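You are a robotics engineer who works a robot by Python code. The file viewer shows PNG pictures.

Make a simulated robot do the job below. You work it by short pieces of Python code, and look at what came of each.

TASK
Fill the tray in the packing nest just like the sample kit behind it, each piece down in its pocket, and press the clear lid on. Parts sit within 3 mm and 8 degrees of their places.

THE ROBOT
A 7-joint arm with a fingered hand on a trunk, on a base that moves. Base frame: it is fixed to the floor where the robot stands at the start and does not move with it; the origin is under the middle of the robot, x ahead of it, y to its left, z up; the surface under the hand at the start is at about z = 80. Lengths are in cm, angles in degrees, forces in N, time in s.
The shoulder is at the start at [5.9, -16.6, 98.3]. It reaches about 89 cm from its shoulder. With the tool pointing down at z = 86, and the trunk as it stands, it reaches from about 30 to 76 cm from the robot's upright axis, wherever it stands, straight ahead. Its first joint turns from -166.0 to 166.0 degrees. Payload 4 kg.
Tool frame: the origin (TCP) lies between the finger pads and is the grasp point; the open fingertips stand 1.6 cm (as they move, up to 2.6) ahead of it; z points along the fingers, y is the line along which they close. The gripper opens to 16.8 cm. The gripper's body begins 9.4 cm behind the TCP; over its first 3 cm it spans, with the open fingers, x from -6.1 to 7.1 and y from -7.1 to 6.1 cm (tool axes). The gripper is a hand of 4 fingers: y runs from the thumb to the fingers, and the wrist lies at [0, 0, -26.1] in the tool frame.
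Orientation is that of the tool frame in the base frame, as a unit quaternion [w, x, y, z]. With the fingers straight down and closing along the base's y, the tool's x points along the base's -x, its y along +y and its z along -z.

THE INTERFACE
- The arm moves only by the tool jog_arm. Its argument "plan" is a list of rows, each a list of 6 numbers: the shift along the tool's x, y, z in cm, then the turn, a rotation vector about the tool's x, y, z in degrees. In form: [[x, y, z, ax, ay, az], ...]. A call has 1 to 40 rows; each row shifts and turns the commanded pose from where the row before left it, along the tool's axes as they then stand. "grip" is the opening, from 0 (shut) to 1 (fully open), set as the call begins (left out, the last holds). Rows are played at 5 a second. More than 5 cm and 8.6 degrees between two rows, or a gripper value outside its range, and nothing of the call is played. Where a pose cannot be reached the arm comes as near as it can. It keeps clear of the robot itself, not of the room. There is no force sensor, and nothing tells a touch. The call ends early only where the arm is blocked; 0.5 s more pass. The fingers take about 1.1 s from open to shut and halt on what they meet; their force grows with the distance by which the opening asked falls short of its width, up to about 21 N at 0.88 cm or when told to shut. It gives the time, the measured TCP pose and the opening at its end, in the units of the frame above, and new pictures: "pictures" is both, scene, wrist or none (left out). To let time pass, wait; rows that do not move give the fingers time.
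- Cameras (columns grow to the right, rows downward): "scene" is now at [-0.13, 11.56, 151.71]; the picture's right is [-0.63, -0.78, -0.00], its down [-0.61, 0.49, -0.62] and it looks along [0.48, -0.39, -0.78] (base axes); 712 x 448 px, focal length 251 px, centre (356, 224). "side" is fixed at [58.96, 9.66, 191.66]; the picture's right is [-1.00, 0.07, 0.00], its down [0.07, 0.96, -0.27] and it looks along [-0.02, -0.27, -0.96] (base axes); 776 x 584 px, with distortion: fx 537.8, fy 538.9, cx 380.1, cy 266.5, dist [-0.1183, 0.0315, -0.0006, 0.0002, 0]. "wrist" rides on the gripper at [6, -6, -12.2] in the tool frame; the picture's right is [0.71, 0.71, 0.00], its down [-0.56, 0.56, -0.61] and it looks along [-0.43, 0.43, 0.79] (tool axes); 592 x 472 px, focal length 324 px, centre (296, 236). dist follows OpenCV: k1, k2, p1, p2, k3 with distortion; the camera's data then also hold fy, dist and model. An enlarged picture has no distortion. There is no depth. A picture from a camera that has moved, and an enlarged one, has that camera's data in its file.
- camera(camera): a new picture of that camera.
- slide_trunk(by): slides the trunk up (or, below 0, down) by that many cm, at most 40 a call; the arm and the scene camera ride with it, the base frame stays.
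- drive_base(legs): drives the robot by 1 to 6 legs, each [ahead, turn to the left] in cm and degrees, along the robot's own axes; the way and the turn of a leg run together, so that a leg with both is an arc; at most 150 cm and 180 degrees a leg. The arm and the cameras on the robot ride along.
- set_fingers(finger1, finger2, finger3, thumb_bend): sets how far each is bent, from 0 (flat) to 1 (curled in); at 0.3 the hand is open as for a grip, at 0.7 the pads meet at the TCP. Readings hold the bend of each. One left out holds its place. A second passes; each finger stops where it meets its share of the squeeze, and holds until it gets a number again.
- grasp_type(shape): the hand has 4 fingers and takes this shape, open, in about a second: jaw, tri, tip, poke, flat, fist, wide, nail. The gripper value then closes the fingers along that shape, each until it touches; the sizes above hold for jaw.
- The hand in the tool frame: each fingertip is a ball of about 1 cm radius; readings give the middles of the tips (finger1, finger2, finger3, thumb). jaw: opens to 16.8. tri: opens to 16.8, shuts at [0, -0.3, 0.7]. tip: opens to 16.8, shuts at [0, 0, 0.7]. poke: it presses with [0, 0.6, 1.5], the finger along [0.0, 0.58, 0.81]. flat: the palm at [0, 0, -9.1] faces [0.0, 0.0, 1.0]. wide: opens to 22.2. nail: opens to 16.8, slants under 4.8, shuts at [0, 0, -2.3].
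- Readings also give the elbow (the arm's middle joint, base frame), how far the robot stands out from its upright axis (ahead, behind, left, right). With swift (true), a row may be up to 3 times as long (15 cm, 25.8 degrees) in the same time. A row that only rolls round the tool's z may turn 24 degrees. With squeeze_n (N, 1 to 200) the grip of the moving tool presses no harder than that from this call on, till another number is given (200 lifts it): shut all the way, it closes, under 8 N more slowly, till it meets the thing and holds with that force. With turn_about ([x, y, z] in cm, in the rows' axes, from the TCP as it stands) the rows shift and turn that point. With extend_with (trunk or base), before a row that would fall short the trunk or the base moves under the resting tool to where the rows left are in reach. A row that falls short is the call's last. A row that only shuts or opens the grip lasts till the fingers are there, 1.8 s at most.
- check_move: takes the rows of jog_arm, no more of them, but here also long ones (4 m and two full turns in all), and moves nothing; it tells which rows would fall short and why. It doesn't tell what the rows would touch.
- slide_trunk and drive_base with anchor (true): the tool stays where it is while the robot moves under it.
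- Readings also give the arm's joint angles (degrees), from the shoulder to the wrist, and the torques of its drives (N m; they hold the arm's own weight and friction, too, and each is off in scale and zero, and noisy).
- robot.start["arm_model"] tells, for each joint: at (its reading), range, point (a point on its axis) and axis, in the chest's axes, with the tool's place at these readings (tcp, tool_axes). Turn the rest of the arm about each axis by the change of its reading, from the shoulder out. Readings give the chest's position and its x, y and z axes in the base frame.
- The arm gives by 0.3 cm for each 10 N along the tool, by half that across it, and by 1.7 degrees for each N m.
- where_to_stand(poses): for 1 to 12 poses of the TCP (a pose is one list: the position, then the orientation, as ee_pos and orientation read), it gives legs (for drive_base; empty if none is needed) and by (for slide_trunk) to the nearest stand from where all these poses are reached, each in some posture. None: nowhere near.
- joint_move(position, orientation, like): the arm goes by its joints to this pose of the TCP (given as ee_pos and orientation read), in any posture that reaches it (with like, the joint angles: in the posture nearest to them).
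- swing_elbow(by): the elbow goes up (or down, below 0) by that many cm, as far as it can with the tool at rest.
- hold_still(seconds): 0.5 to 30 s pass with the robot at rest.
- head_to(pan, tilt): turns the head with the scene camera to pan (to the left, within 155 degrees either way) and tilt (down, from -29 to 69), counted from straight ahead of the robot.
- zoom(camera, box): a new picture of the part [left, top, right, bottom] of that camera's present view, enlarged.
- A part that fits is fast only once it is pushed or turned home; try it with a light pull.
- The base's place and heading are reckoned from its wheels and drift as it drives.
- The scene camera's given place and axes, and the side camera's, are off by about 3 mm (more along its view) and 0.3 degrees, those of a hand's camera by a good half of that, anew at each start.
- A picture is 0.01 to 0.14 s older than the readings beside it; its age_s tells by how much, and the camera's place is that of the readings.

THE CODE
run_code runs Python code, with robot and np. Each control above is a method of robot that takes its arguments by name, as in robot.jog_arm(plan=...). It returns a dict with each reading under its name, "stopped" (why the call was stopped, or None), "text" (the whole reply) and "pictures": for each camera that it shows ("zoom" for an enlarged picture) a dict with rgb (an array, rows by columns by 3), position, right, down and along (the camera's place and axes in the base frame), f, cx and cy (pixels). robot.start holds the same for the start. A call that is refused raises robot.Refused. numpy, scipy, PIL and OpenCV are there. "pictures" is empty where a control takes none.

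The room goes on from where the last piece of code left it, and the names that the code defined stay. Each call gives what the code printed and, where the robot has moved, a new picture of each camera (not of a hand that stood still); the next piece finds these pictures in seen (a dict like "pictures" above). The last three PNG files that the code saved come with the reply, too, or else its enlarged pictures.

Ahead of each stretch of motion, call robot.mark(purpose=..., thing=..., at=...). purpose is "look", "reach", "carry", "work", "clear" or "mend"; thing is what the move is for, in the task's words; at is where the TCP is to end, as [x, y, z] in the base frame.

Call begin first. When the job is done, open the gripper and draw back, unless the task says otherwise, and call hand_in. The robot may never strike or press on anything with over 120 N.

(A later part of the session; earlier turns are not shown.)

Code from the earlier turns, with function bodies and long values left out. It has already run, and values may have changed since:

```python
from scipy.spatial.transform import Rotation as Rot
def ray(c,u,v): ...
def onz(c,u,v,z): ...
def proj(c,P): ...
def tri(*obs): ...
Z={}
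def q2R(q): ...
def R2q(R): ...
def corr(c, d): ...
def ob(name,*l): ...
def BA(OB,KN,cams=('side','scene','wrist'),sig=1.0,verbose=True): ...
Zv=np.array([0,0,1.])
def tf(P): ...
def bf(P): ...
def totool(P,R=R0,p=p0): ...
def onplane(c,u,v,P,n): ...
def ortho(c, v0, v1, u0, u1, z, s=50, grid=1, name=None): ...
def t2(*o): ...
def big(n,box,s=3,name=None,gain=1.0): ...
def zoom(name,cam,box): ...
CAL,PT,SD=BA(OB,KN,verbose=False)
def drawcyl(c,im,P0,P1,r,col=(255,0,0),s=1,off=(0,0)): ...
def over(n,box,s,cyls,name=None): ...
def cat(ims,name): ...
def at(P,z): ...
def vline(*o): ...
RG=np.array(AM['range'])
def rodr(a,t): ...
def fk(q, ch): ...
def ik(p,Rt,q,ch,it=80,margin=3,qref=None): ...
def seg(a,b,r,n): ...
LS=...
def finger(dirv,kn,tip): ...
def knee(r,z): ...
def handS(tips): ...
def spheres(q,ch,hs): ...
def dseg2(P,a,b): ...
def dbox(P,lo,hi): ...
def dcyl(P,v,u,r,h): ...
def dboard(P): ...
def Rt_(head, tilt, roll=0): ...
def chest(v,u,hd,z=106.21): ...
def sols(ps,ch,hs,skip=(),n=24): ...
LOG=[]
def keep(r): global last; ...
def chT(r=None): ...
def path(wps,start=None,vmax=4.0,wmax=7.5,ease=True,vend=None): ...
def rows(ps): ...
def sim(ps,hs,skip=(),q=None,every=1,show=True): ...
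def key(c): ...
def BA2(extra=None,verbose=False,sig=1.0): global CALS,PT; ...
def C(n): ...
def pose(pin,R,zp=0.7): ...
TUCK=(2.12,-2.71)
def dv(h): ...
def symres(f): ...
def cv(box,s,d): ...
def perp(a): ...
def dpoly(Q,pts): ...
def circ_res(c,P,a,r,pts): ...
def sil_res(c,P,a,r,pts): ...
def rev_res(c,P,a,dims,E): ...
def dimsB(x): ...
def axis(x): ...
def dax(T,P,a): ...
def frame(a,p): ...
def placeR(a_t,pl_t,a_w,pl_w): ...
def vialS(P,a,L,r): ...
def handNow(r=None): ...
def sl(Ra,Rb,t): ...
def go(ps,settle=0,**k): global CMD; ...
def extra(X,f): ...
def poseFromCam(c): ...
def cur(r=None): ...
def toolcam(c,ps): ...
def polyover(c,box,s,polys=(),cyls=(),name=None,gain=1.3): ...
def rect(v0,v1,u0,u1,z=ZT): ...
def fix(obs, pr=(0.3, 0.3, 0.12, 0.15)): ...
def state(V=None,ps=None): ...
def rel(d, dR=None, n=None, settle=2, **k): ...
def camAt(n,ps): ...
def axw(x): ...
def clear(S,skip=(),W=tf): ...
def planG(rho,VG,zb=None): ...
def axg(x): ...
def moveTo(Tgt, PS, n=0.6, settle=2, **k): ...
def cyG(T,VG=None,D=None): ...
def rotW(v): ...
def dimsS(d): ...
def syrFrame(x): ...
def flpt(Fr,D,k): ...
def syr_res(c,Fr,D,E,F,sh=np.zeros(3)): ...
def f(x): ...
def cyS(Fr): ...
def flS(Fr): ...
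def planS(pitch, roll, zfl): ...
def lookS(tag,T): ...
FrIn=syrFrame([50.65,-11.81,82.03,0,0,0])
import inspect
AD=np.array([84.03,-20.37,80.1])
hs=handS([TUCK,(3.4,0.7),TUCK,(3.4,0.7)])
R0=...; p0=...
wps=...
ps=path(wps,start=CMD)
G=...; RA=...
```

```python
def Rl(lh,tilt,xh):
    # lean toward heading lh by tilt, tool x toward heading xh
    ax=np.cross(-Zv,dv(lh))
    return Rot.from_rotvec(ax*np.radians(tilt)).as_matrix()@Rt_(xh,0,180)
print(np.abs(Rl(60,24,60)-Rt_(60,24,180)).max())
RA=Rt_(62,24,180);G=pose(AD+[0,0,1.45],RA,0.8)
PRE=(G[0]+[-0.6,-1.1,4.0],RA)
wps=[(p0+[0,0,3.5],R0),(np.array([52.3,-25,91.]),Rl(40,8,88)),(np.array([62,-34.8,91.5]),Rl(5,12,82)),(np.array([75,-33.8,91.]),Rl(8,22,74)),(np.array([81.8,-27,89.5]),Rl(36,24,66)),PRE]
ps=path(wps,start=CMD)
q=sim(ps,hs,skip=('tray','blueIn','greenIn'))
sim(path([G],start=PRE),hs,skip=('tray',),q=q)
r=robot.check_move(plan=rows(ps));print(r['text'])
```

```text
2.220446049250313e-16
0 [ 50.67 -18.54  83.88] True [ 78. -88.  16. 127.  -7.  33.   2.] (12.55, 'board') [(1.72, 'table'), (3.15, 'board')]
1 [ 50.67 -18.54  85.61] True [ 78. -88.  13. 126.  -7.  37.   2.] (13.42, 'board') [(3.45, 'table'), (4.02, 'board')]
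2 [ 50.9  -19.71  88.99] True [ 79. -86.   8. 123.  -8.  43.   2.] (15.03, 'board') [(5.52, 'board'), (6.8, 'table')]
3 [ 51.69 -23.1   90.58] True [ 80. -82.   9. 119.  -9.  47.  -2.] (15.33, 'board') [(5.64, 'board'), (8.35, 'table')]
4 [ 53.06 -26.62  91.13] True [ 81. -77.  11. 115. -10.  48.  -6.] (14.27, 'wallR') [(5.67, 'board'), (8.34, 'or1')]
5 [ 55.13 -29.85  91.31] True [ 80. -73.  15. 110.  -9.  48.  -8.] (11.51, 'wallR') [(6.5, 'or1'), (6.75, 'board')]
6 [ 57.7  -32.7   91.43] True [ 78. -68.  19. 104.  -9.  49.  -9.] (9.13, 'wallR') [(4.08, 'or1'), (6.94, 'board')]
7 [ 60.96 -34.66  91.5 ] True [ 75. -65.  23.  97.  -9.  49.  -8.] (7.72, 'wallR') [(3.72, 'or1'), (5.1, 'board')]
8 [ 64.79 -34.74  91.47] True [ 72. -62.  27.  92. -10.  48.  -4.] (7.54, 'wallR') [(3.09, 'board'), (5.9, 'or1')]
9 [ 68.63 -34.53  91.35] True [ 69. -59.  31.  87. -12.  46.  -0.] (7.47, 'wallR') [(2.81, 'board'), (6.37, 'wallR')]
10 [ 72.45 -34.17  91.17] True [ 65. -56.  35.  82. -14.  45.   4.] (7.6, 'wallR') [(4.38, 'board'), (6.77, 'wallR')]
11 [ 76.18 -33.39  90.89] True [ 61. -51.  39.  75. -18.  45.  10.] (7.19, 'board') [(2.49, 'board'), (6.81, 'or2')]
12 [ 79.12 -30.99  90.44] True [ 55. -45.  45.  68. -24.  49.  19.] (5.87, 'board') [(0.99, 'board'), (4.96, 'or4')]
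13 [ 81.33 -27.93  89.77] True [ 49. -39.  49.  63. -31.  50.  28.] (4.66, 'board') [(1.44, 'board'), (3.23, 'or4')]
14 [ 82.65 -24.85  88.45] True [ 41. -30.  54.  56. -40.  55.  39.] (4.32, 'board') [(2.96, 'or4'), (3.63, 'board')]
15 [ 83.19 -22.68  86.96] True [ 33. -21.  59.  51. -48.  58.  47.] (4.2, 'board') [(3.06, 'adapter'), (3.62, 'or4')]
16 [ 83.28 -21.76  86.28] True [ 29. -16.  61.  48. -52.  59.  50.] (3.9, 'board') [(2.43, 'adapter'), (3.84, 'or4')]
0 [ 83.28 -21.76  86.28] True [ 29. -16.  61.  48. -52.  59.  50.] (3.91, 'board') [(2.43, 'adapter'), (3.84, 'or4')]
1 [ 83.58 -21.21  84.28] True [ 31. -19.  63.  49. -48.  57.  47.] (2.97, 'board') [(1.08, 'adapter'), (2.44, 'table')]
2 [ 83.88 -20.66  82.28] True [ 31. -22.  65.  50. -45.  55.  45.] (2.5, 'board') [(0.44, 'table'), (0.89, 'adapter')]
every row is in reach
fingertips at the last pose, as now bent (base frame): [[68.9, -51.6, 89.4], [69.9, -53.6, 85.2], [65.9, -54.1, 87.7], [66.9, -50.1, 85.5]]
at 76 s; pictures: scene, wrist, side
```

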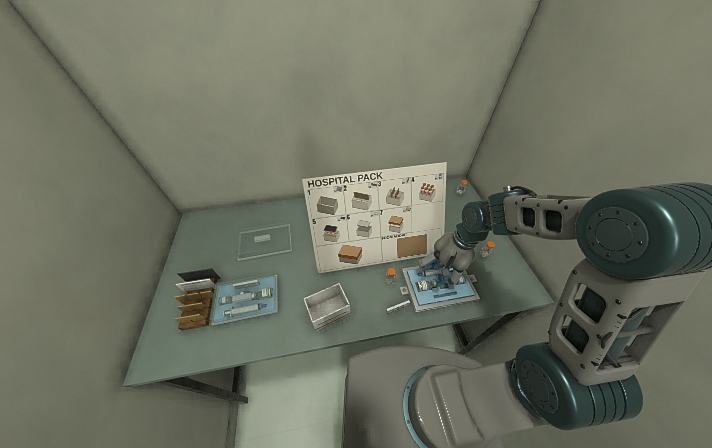

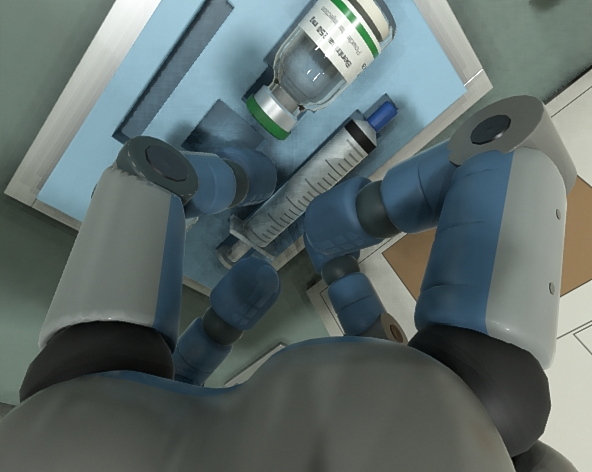

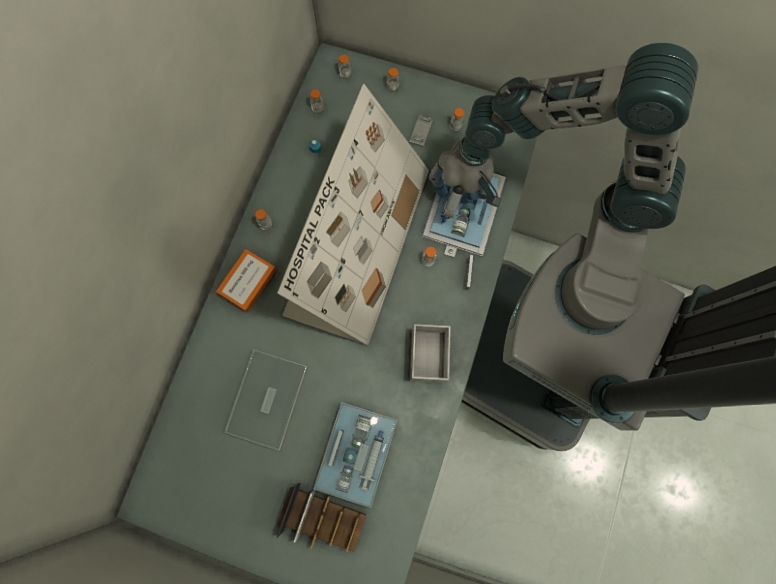

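```python
def evalp(ps,hs,skip,q=None):
    q=np.array(last['joint angles'] if q is None else q,float);ch=chT();res=[]
    for p in ps:
        q,ok=ik(*p,q,ch,margin=1);a,h=spheres(q,ch,hs)
        res.append((ok,clear(a,skip,W=lambda x:x)[0],clear(h,skip,W=lambda x:x)[0]))
    return res,q
def mkp(x):
    return path([(p0+[0,0,3.5],R0),(np.array([52.3,-25,91.]),Rl(40,8,88)),(np.array([62,-35.5,91.5]),Rl(5,12,80)),(np.array([x[0],x[1],x[2]]),Rl(x[3],x[4],x[5])),(np.array([x[6],x[7],x[8]]),Rl(x[9],x[10],x[11])),PRE],start=CMD)
for x in ([76,-35.6,90.5,10,20,68,83,-29.5,89.8,32,23,62],[77,-35.6,90.5,12,19,66,83.6,-29.5,90,35,22,60],[77,-36,90.,12,19,66,83.6,-30,89.6,35,22,60]):
    ps=mkp(x);res,q=evalp(ps,hs,('tray','blueIn','greenIn','table','adapter'))
    print(len(ps),all(r[0] for r in res),[(r[1][0],r[2]) for r in res[7:]])
```

```text
18 True [(7.2, (3.44, 'or1')), (6.8, (4.01, 'board')), (6.42, (3.84, 'board')), (6.12, (5.48, 'wallR')), (5.88, (4.16, 'board')), (5.59, (3.8, 'board')), (6.77, (3.54, 'board')), (6.34, (2.52, 'or4')), (5.27, (2.3, 'or4')), (4.38, (3.41, 'or4')), (3.91, (3.84, 'or4'))]
18 True [(7.12, (3.49, 'or1')), (6.73, (3.88, 'board')), (6.32, (4.01, 'board')), (5.99, (5.26, 'board')), (5.7, (4.08, 'board')), (5.34, (4.2, 'board')), (6.54, (3.65, 'or4')), (6.84, (2.63, 'or4')), (5.6, (2.31, 'or4')), (4.5, (3.42, 'or4')), (3.91, (3.84, 'or4'))]
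18 True [(7.15, (3.53, 'or1')), (6.58, (3.96, 'board')), (6.04, (4.35, 'board')), (5.63, (5.15, 'wallR')), (5.29, (4.45, 'board')), (4.95, (4.67, 'or3')), (6.16, (3.32, 'or4')), (7.14, (2.19, 'or4')), (5.76, (2.05, 'or4')), (4.51, (3.34, 'or4')), (3.91, (3.84, 'or4'))]
at 76 s; pictures: none, as the robot has not moved
```

```python
ps=mkp([77,-35.6,90.7,12,19,66,83.4,-29.5,90.6,35,22,60])
PS_OUT=ps
robot.mark(purpose='reach',thing='adapter',at=[float(v) for v in bf(G[0])])
r=go(ps,settle=1)
print(tf(r['elbow']))
a,h=spheres(np.array(r['joint angles']),chT(),hs);print(clear(a,(),W=lambda x:x)[:2],clear(h,(),W=lambda x:x)[:3])
```

```text
t 80.4 stopped: None pos [68.05, -52.22, 86.34] q [27.9, -15.2, 60.4, 50.0, -50.2, 58.3, 48.4] gap 3.14
at [ 82.97 -21.48  86.32] err [-0.3   0.28  0.04] [-0.27  0.32  0.26] chest z 106.02
[ 52.45 -25.33 116.02]
[(3.77, 'board'), (9.87, 'wallR')] [(2.32, 'adapter'), (4.03, 'or4'), (4.47, 'table')]
at 80 s; pictures: scene, wrist, side
```

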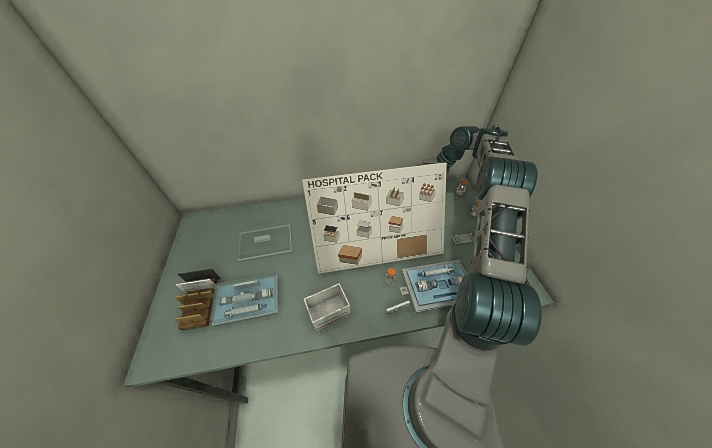

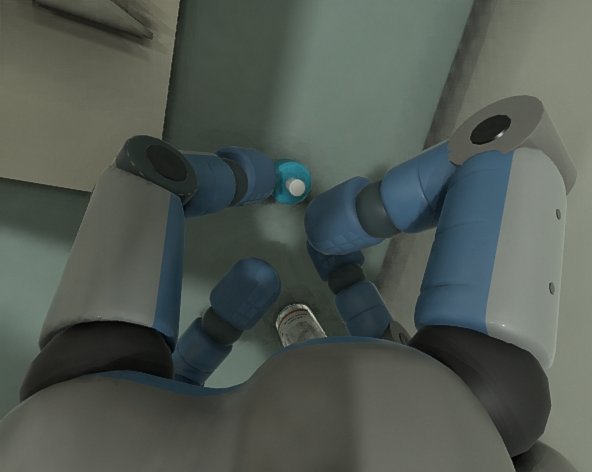

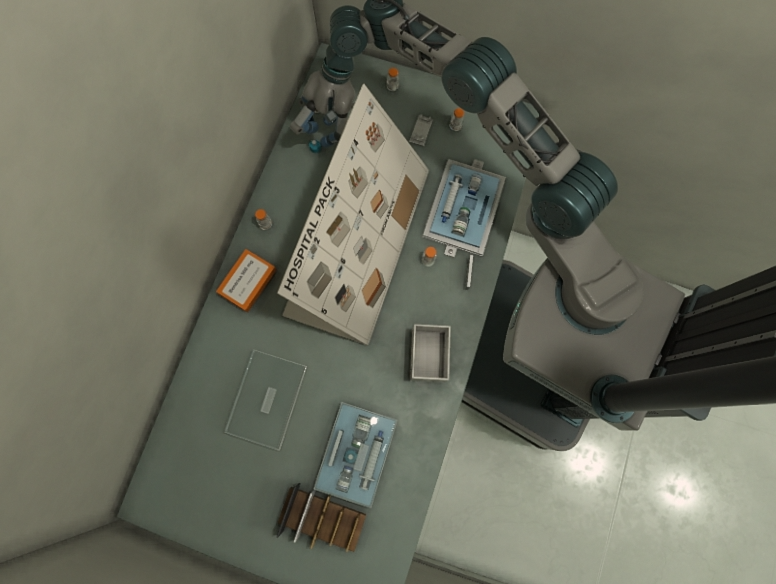

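```python
zoom('wa1','wrist',[240,140,340,220]);zoom('sa1','side',[280,105,360,165]);zoom('sn9','side',[405,150,535,265]);zoom('cn9','scene',[378,245,498,320])
for n in ['wa1','sa1','sn9','cn9']: print(n,Z[n]['rgb'].shape)
def circ(c,R,z,n=48): 
    a=np.linspace(0,2*np.pi,n+1);return np.c_[c[0]+R*np.cos(a),c[1]+R*np.sin(a),np.full(n+1,z)]
def adp(c,z0): return [circ(c,1.28,z0),circ(c,1.28,z0+1.5),circ(c,.45,z0+2.75),circ(c,.45,z0+1.5)]
def full(n): return [0,0,Z[n]['rgb'].shape[1],Z[n]['rgb'].shape[0]]
a=polyover(C('wa1'),full('wa1'),1,adp(AD,80.12),gain=1);b=polyover(C('sa1'),full('sa1'),1,adp(AD,80.12),gain=1)
cat([a,b],'o1.png')
cat([big('wa1',full('wa1'),1),big('sa1',full('sa1'),1)],'o0.png')
cat([polyover(C('sn9'),full('sn9'),1,[],gain=1),polyover(C('cn9'),full('cn9'),1,[],gain=1)],'o2.png')
```

```text
wa1 (472, 592, 3)
sa1 (584, 776, 3)
sn9 (584, 776, 3)
cn9 (448, 712, 3)
at 80 s; pictures: o1.png, o0.png, o2.png
```

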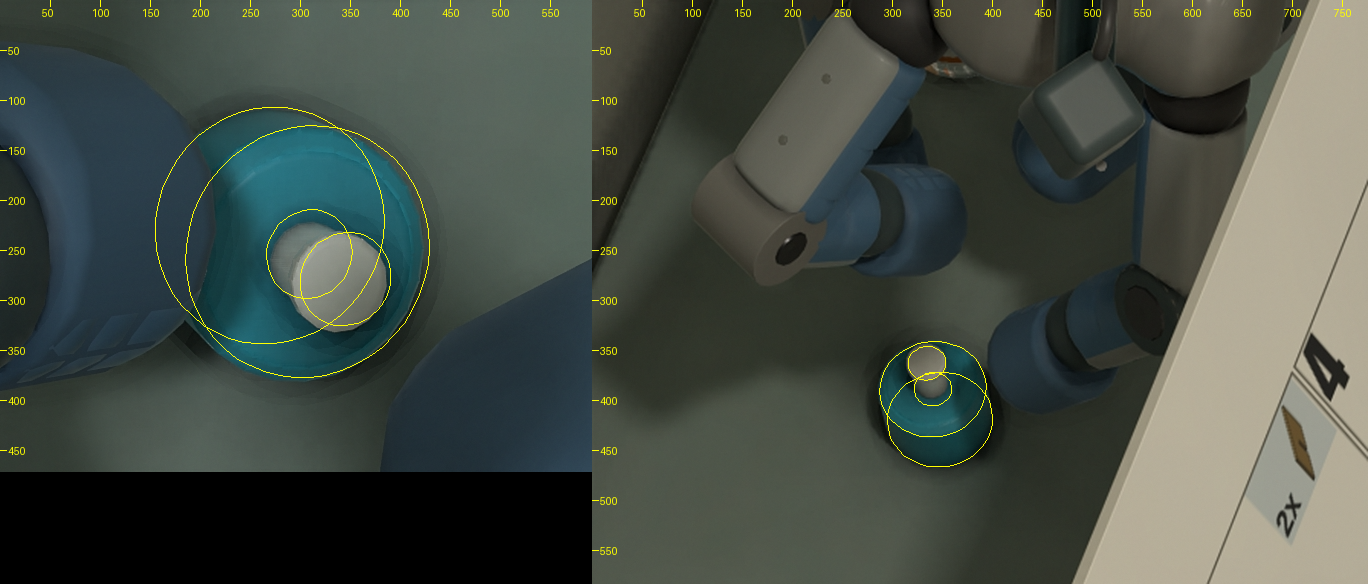

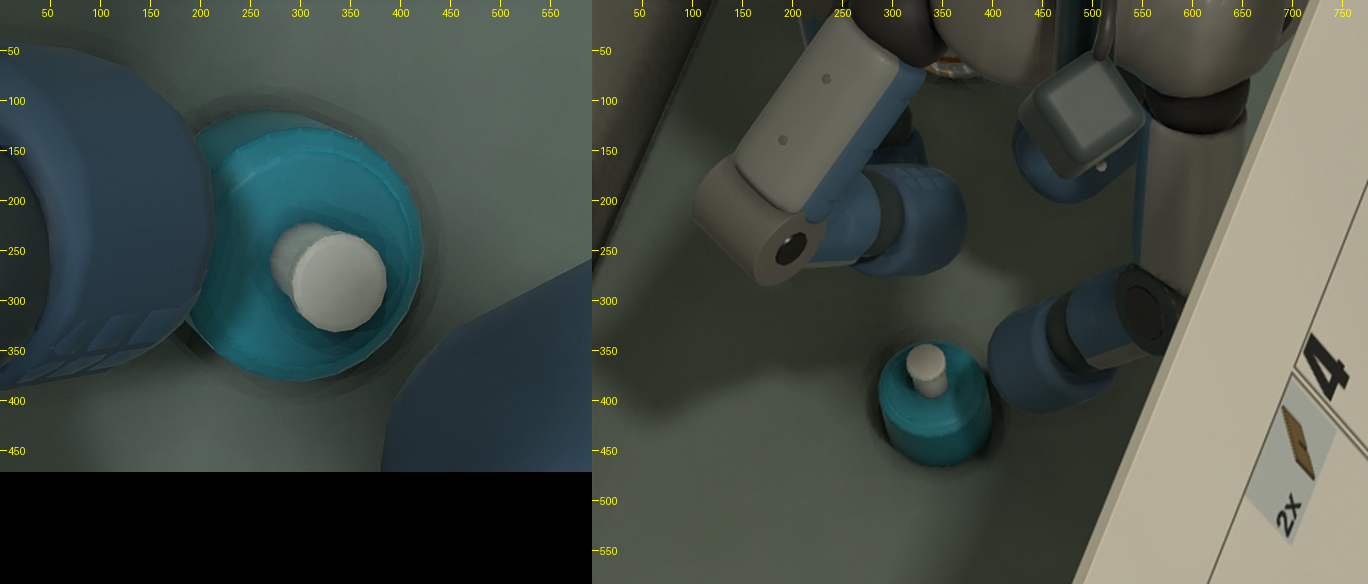

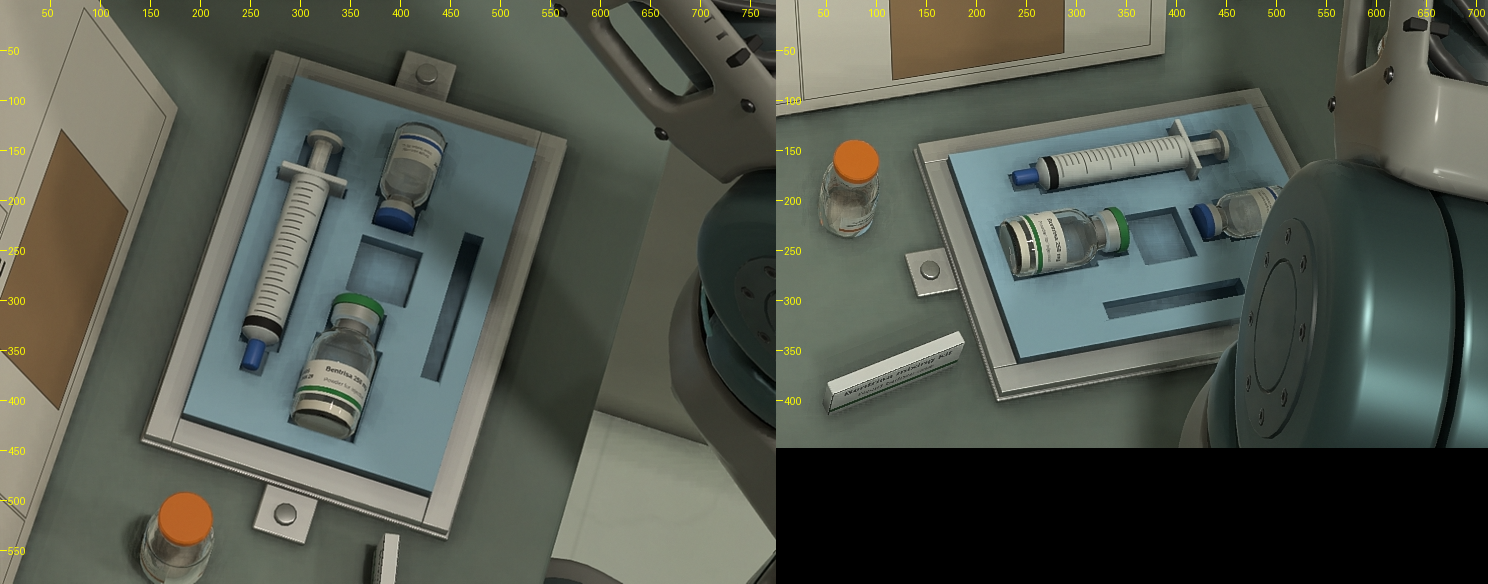

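```python
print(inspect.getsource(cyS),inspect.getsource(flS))
print(onz(C('sa1'),334,362,82.88), tf(onz(C('sa1'),334,362,82.88)))
X,e=tri((C('sa1'),334,362),(C('wa1'),339,282));print(tf(X),e)
PS=fix([('wa1','ad',339,282)])
print(PS[0],CMD[0],PS[0]-CMD[0],Rot.from_matrix(PS[1]@CMD[1].T).as_rotvec(degrees=True))
print('nub in tool',PS[1].T@(tf(PT['ad'])-PS[0]))
print(FrIn)
```

```text
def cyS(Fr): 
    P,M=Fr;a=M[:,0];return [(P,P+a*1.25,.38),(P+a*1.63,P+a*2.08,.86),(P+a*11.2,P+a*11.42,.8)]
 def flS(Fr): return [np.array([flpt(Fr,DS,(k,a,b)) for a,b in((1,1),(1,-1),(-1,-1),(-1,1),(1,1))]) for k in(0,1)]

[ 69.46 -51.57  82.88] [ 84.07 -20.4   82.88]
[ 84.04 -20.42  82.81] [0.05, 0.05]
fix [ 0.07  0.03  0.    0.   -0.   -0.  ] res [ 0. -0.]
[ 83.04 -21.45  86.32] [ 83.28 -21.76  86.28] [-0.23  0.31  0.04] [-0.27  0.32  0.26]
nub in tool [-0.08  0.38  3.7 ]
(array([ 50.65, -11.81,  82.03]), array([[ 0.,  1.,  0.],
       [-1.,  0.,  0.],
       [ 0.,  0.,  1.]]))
at 80 s; pictures: none, as the robot has not moved
```

```python
AD=np.array([84.04,-20.39,80.12])
G=pose(AD+[0,0,1.42],RA,0.8)
robot.mark(purpose='reach',thing='adapter',at=[float(v) for v in bf(G[0])])
r=keep(robot.set_fingers(finger2=0.61,thumb_bend=0.61));print(r['fingertips'])
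r=moveTo(G,PS,n=1.6,settle=1)
zoom('wa2','wrist',[215,130,375,258]);zoom('sa2','side',[280,105,360,165])
a=polyover(C('wa2'),full('wa2'),1,adp(AD,80.12),gain=1);b=polyover(C('sa2'),full('sa2'),1,adp(AD,80.12),gain=1)
cat([a,b],'o1.png');print(r['fingertips'],G[0])
```

```text
t 81.2 stopped: None pos [68.04, -52.24, 86.36] q [27.9, -15.2, 60.4, 50.0, -50.2, 58.3, 48.4] gap 3.35
[[2.13, 0.0, -2.71], [-0.02, 2.85, 0.69], [-2.1, 0.01, -2.71], [0.0, -2.83, 0.69]]
t 82.6 stopped: None pos [69.09, -51.75, 82.02] q [30.7, -20.3, 66.8, 47.6, -45.3, 54.8, 44.9] gap 3.35
at [ 83.78 -20.59  82.01] err [-0.34  0.39 -0.22] [-0.    0.49  0.38] chest z 106.3
[[2.13, 0.0, -2.71], [-0.02, 2.85, 0.69], [-2.1, 0.01, -2.71], [0.0, -2.83, 0.69]] [ 83.89 -20.68  82.27]
at 83 s; pictures: scene, wrist, side, o1.png
```

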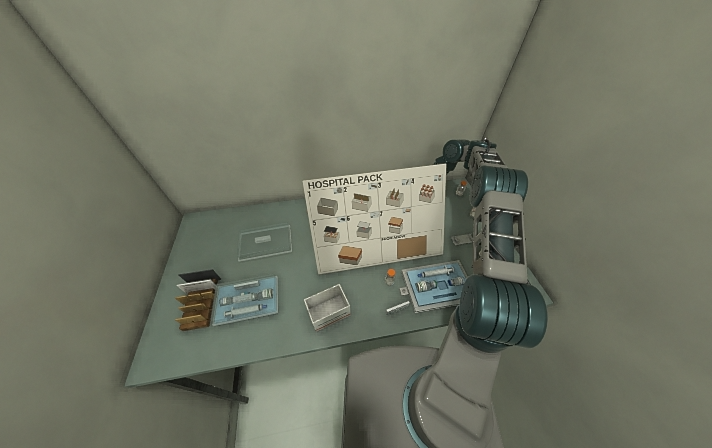

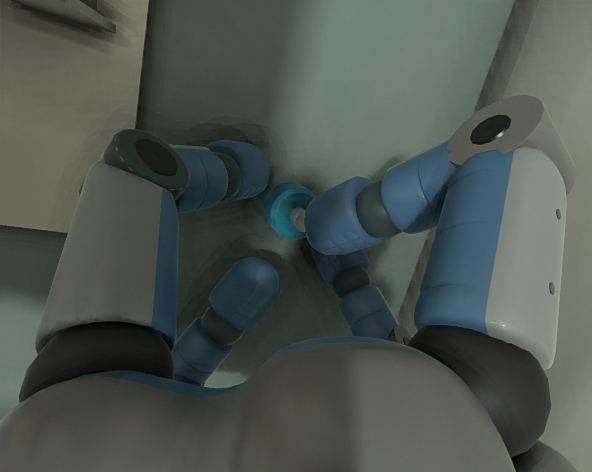

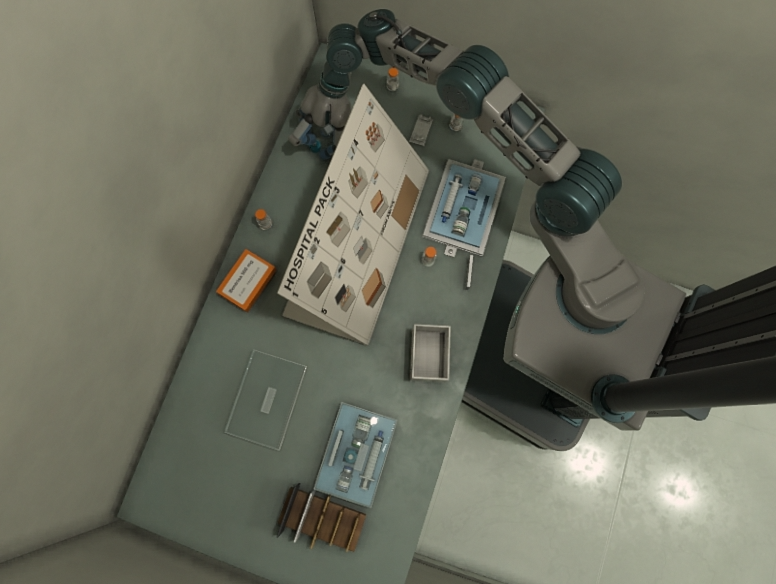

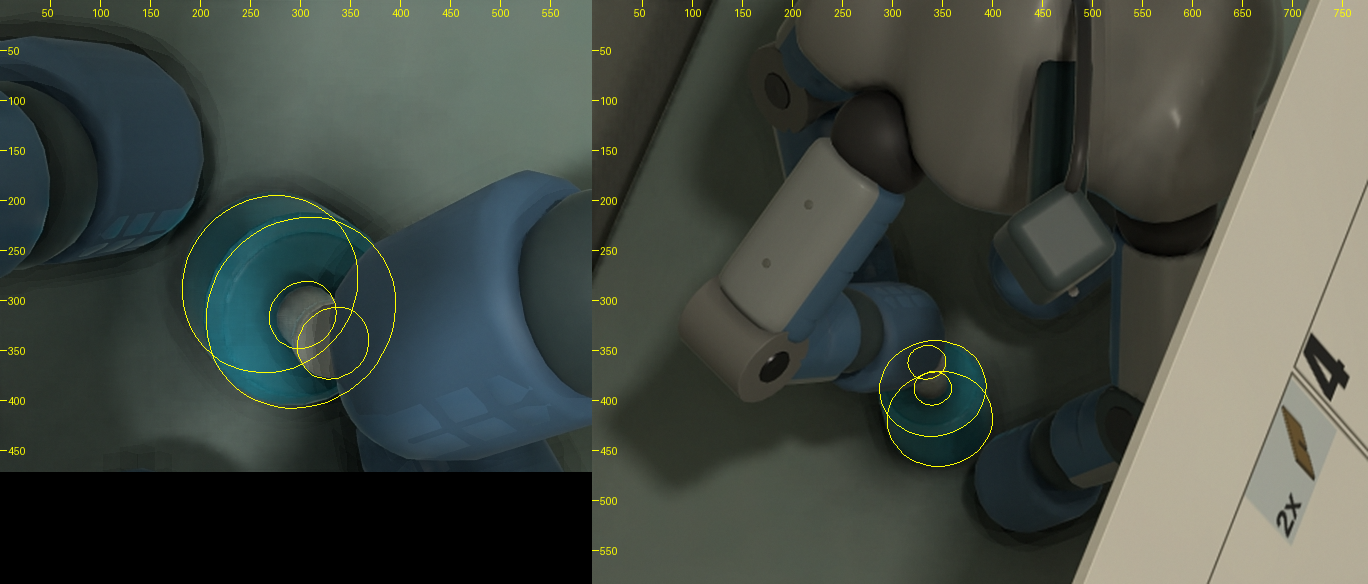

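```python
pc=cur()
r=rel(G[0]-pc[0]+[0,0,0.03],settle=1)
zoom('wa3','wrist',[215,130,375,258]);zoom('sa3','side',[280,105,360,165])
a=polyover(C('wa3'),full('wa3'),1,adp(AD,80.12),gain=1);b=polyover(C('sa3'),full('sa3'),1,adp(AD,80.12),gain=1)
cat([a,b],'o1.png')
p,R=cur();print('body point in tool',R.T@(AD+[0,0,1.42]-p))
```

```text
t 83.1 stopped: None pos [69.31, -51.9, 82.42] q [29.7, -18.9, 66.8, 46.7, -46.3, 55.4, 45.7] gap 3.35
at [ 83.88 -20.71  82.43] err [-0.34  0.36 -0.09] [-0.19  0.34  0.41] chest z 106.3
body point in tool [-0.04 -0.01  0.95]
at 83 s; pictures: scene, wrist, side, o1.png
```

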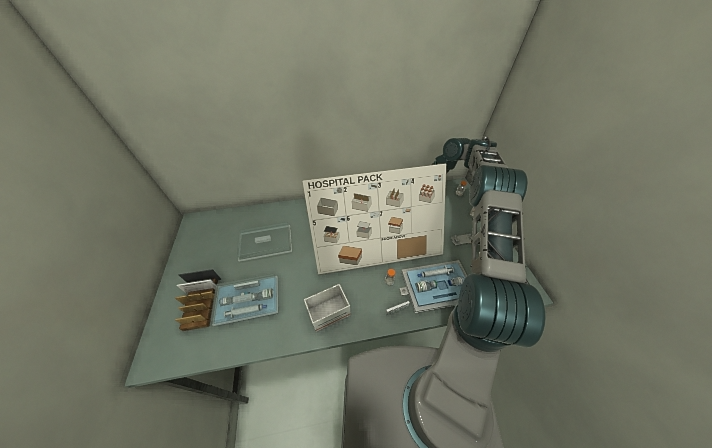

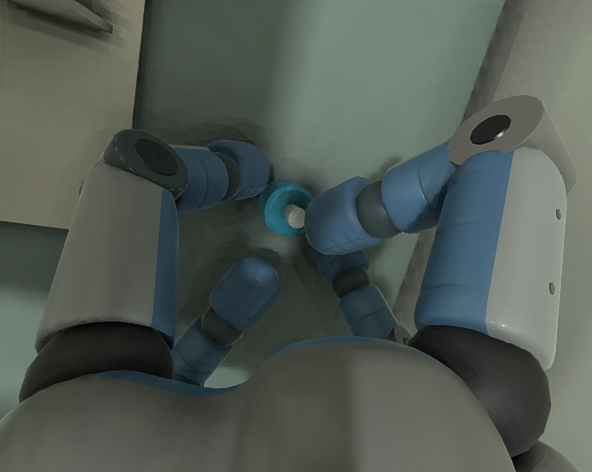

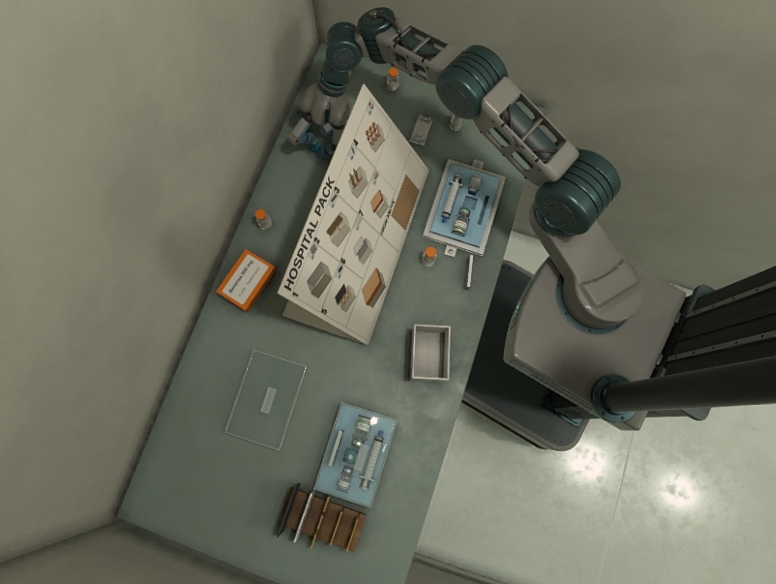

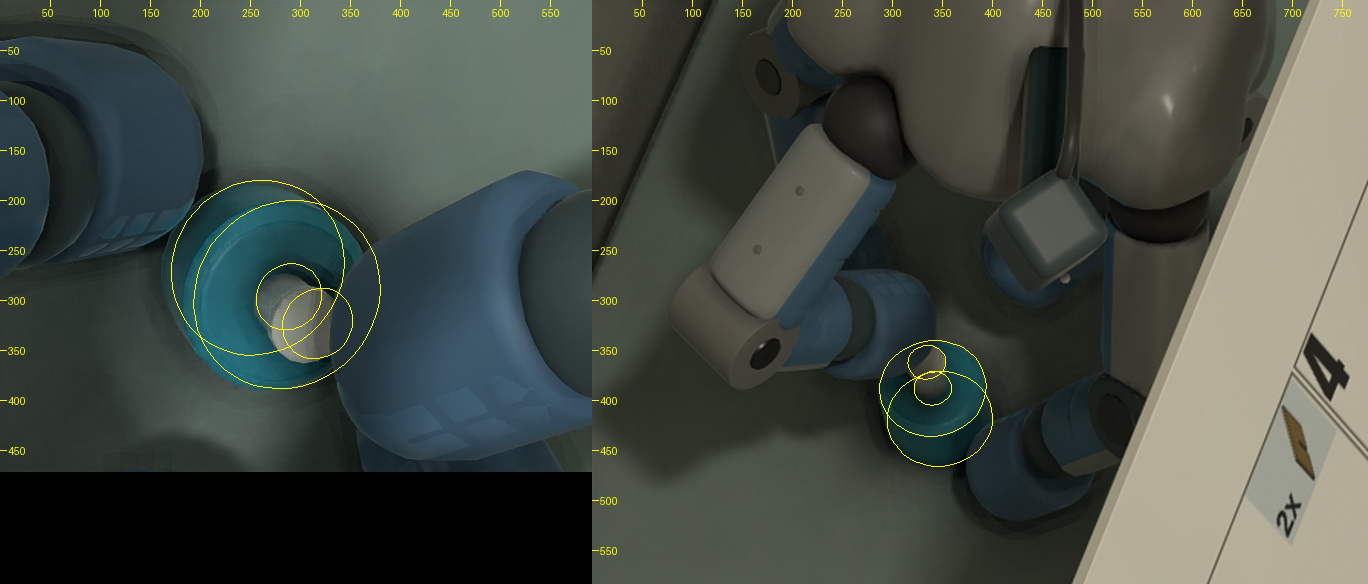

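```python
r=keep(robot.set_fingers(finger2=0.67,thumb_bend=0.67));print(r['fingertips'],r['bend'])
zoom('wa4','wrist',[215,130,375,258]);zoom('sa4','side',[280,105,360,165])
a=polyover(C('wa4'),full('wa4'),1,adp(AD,80.12),gain=1);b=polyover(C('sa4'),full('sa4'),1,adp(AD,80.12),gain=1)
cat([a,b],'o1.png')
for r_ in LOG[-22:]: print(r_['clock'],r_['bend'],r_['fingertips'][1],r_['fingertips'][3])
```

```text
t 84.4 stopped: None pos [69.28, -51.93, 82.41] q [29.7, -18.9, 66.8, 46.7, -46.4, 55.4, 45.7] gap 2.87
[[2.13, 0.0, -2.71], [0.05, 2.41, 0.72], [-2.1, 0.01, -2.71], [-0.02, -1.88, 0.63]] [0.73, 0.63, 0.73, 0.67]
54.2 [0.73, 0.62, 0.73, 0.69] [0.0, 2.38, 1.05] [0.04, -1.12, 0.58]
56.1 [0.73, 0.62, 0.73, 0.69] [0.0, 2.38, 1.05] [0.04, -1.12, 0.58]
57.4 [0.73, 0.61, 0.73, 0.7] [-0.04, 2.53, 1.19] [0.07, -1.02, 0.71]
58.0 [0.73, 0.61, 0.73, 0.7] [-0.04, 2.53, 1.19] [0.07, -1.02, 0.71]
59.2 [0.73, 0.59, 0.73, 0.63] [0.03, 2.99, 1.19] [0.01, -1.85, 0.42]
62.0 [0.73, 0.59, 0.73, 0.62] [0.01, 3.28, 0.7] [0.04, -2.75, 0.77]
62.9 [0.73, 0.62, 0.73, 0.62] [0.03, 2.76, 0.74] [0.04, -2.75, 0.77]
64.4 [0.73, 0.62, 0.73, 0.62] [0.03, 2.76, 0.74] [0.04, -2.75, 0.77]
64.7 [0.73, 0.62, 0.73, 0.62] [0.03, 2.76, 0.74] [0.04, -2.75, 0.77]
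66.0 [0.73, 0.65, 0.73, 0.7] [0.07, 1.93, 1.06] [-0.05, -1.16, 0.69]
67.9 [0.73, 0.65, 0.73, 0.68] [-0.12, 1.69, 1.02] [-0.02, -1.33, 0.61]
70.2 [0.73, 0.63, 0.73, 0.69] [0.01, 2.08, 1.11] [0.04, -0.67, 0.3]
71.0 [0.73, 0.66, 0.73, 0.69] [0.03, 1.62, 0.94] [-0.03, -1.5, 0.83]
72.7 [0.73, 0.66, 0.73, 0.69] [0.03, 1.62, 0.94] [0.02, -1.55, 0.89]
74.1 [0.73, 0.66, 0.73, 0.69] [0.03, 1.62, 0.94] [0.08, -1.32, 0.82]
75.0 [0.73, 0.65, 0.73, 0.69] [-0.06, 1.61, 1.05] [0.08, -1.32, 0.82]
76.3 [0.73, 0.63, 0.73, 0.63] [-0.04, 2.22, 0.95] [-0.01, -2.4, 0.73]
80.4 [0.73, 0.63, 0.73, 0.63] [0.0, 2.5, 0.65] [-0.01, -2.4, 0.73]
81.2 [0.73, 0.61, 0.73, 0.61] [-0.02, 2.85, 0.69] [0.0, -2.83, 0.69]
82.6 [0.73, 0.61, 0.73, 0.61] [-0.02, 2.85, 0.69] [0.0, -2.83, 0.69]
83.1 [0.73, 0.61, 0.73, 0.61] [-0.02, 2.85, 0.69] [0.0, -2.83, 0.69]
84.4 [0.73, 0.63, 0.73, 0.67] [0.05, 2.41, 0.72] [-0.02, -1.88, 0.63]
at 84 s; pictures: scene, wrist, side, o1.png
```

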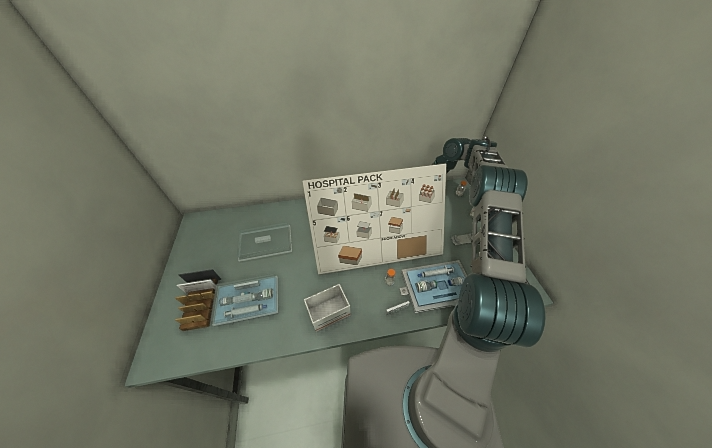

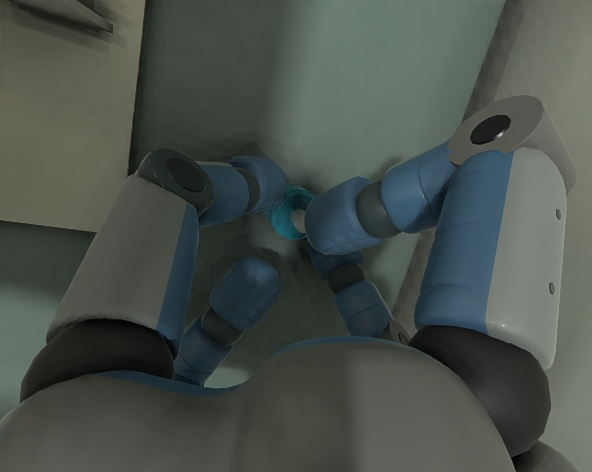

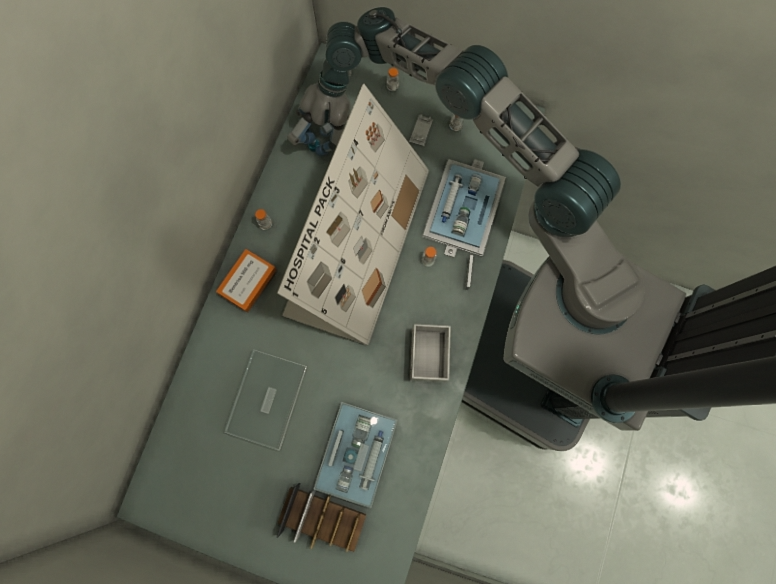

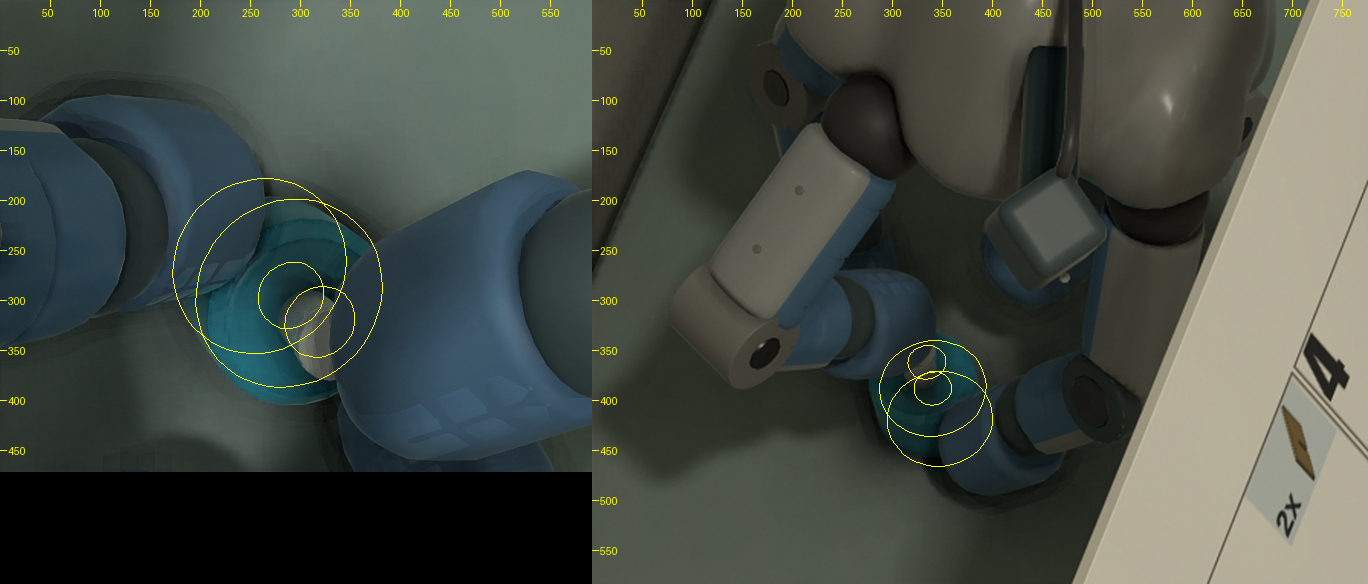

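```python
r=keep(robot.hold_still(seconds=0.7));print(r['fingertips'],r['bend'])
zoom('wa4','wrist',[215,130,375,258]);zoom('sa4','side',[280,105,360,165])
cat([big('wa4',full('wa4'),1),big('sa4',full('sa4'),1,gain=1.6)],'o1.png')
```

```text
t 85.1 stopped: None pos [69.28, -51.95, 82.45] q [29.8, -18.9, 66.7, 46.8, -46.3, 55.4, 45.7] gap 2.67
[[2.13, 0.0, -2.71], [-0.12, 2.58, 0.77], [-2.1, 0.01, -2.71], [0.04, -1.48, 0.57]] [0.73, 0.62, 0.73, 0.67]
at 85 s; pictures: scene, wrist, side, o1.png
```

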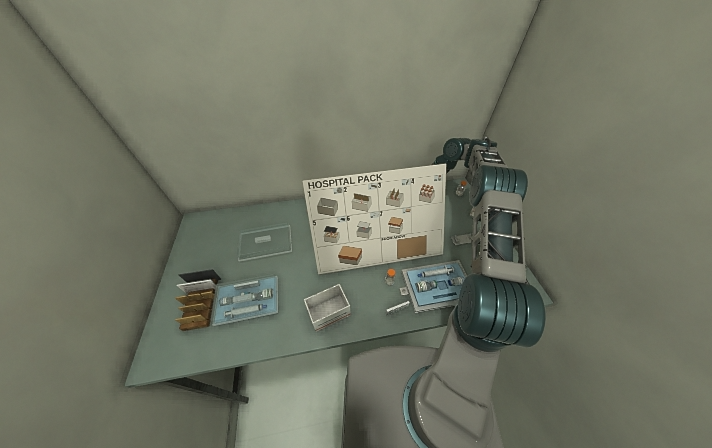

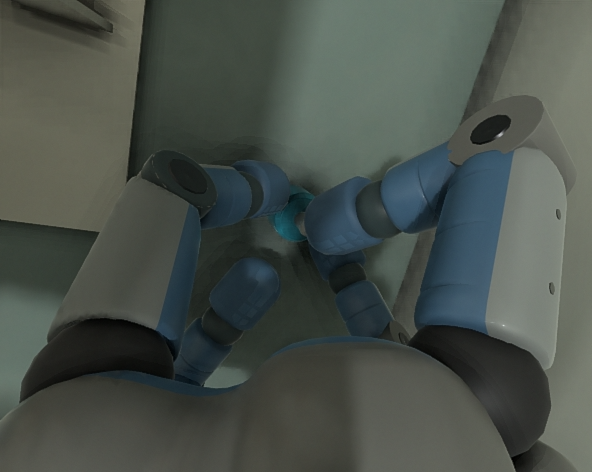

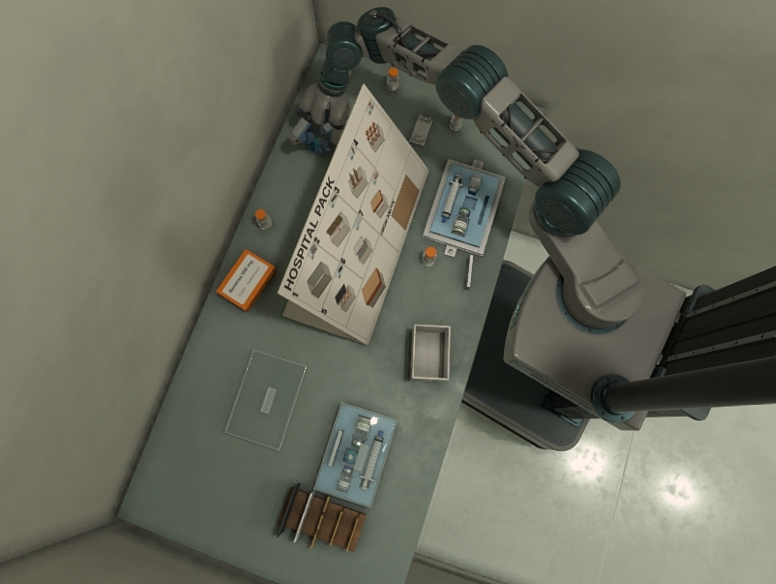

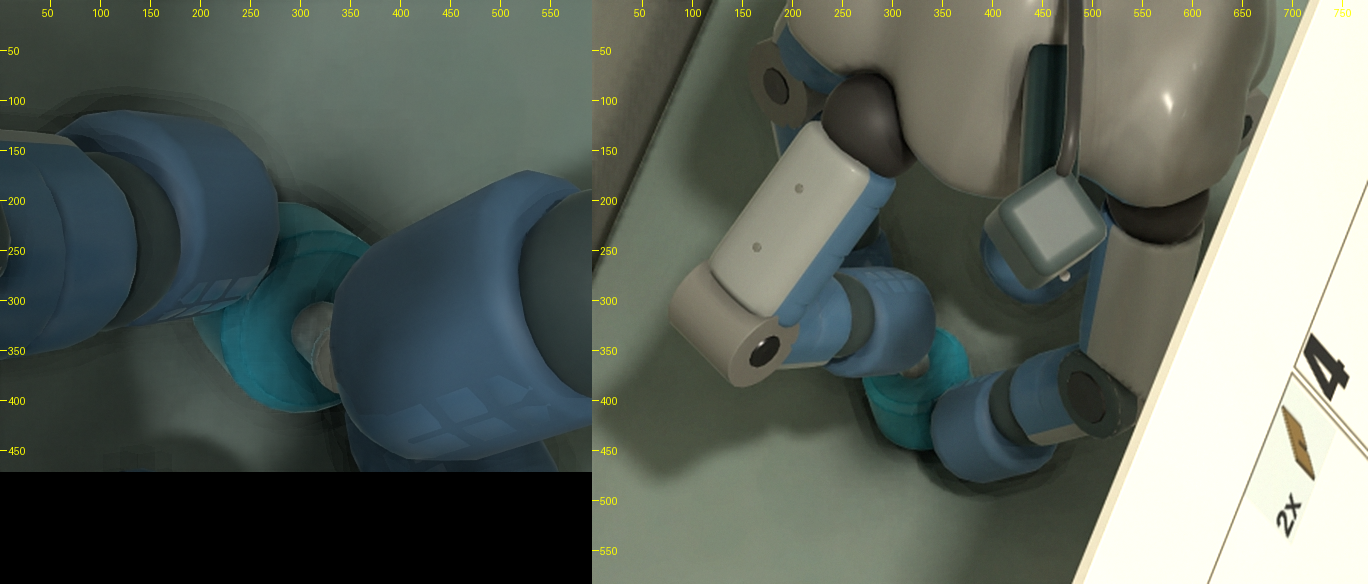

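```python
zoom('wa5','wrist',[255,175,335,245])
big('wa5',full('wa5'),2,'o1.png',gain=2.2)
big('sa4',[240,300,420,480],5,'o2.png',gain=2.5)
```

```text
at 85 s; pictures: o1.png, o2.png
```

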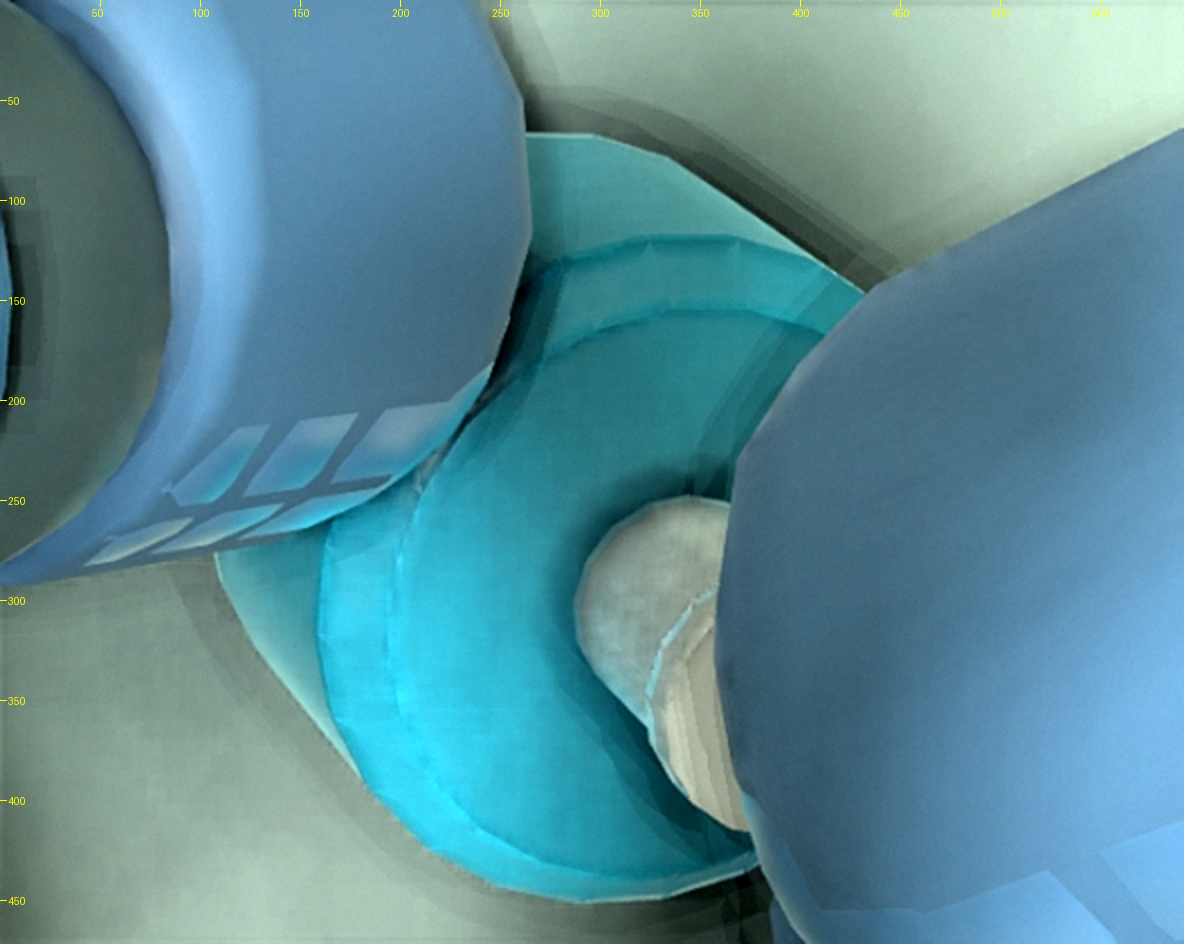

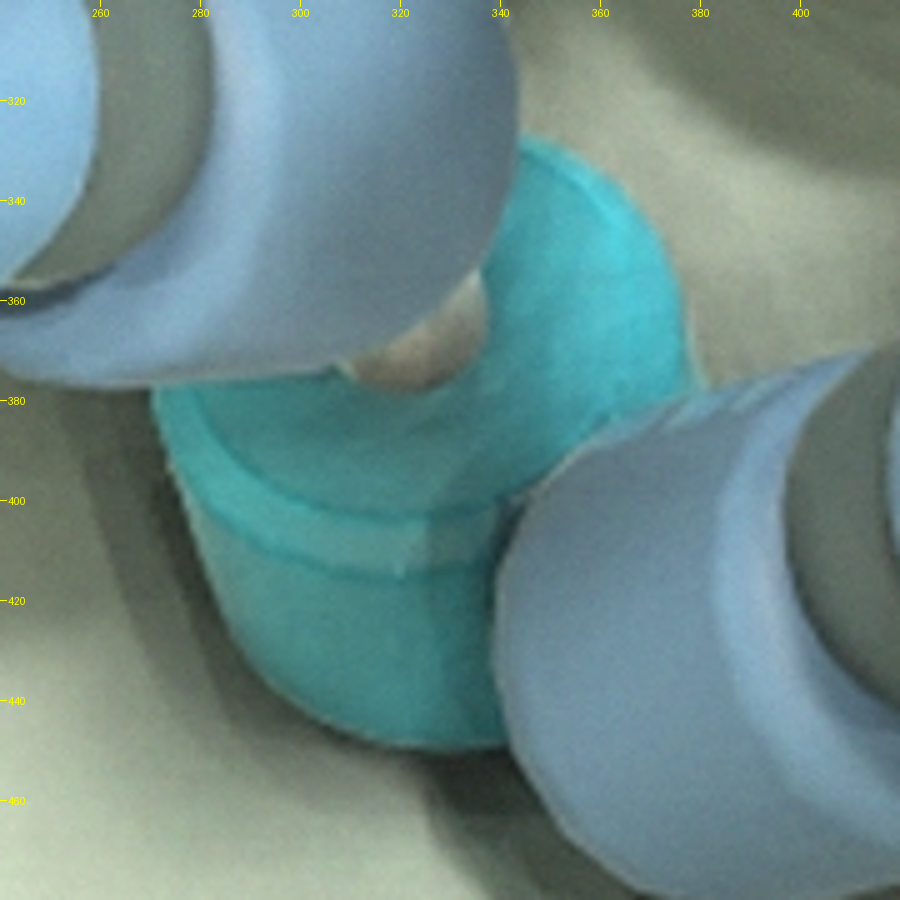

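```python
big('wa1',[160,90,450,400],3,'o1.png',gain=2.2)
big('sa1',[260,320,420,480],6,'o2.png',gain=2.5)
```

```text
at 85 s; pictures: o1.png, o2.png
```

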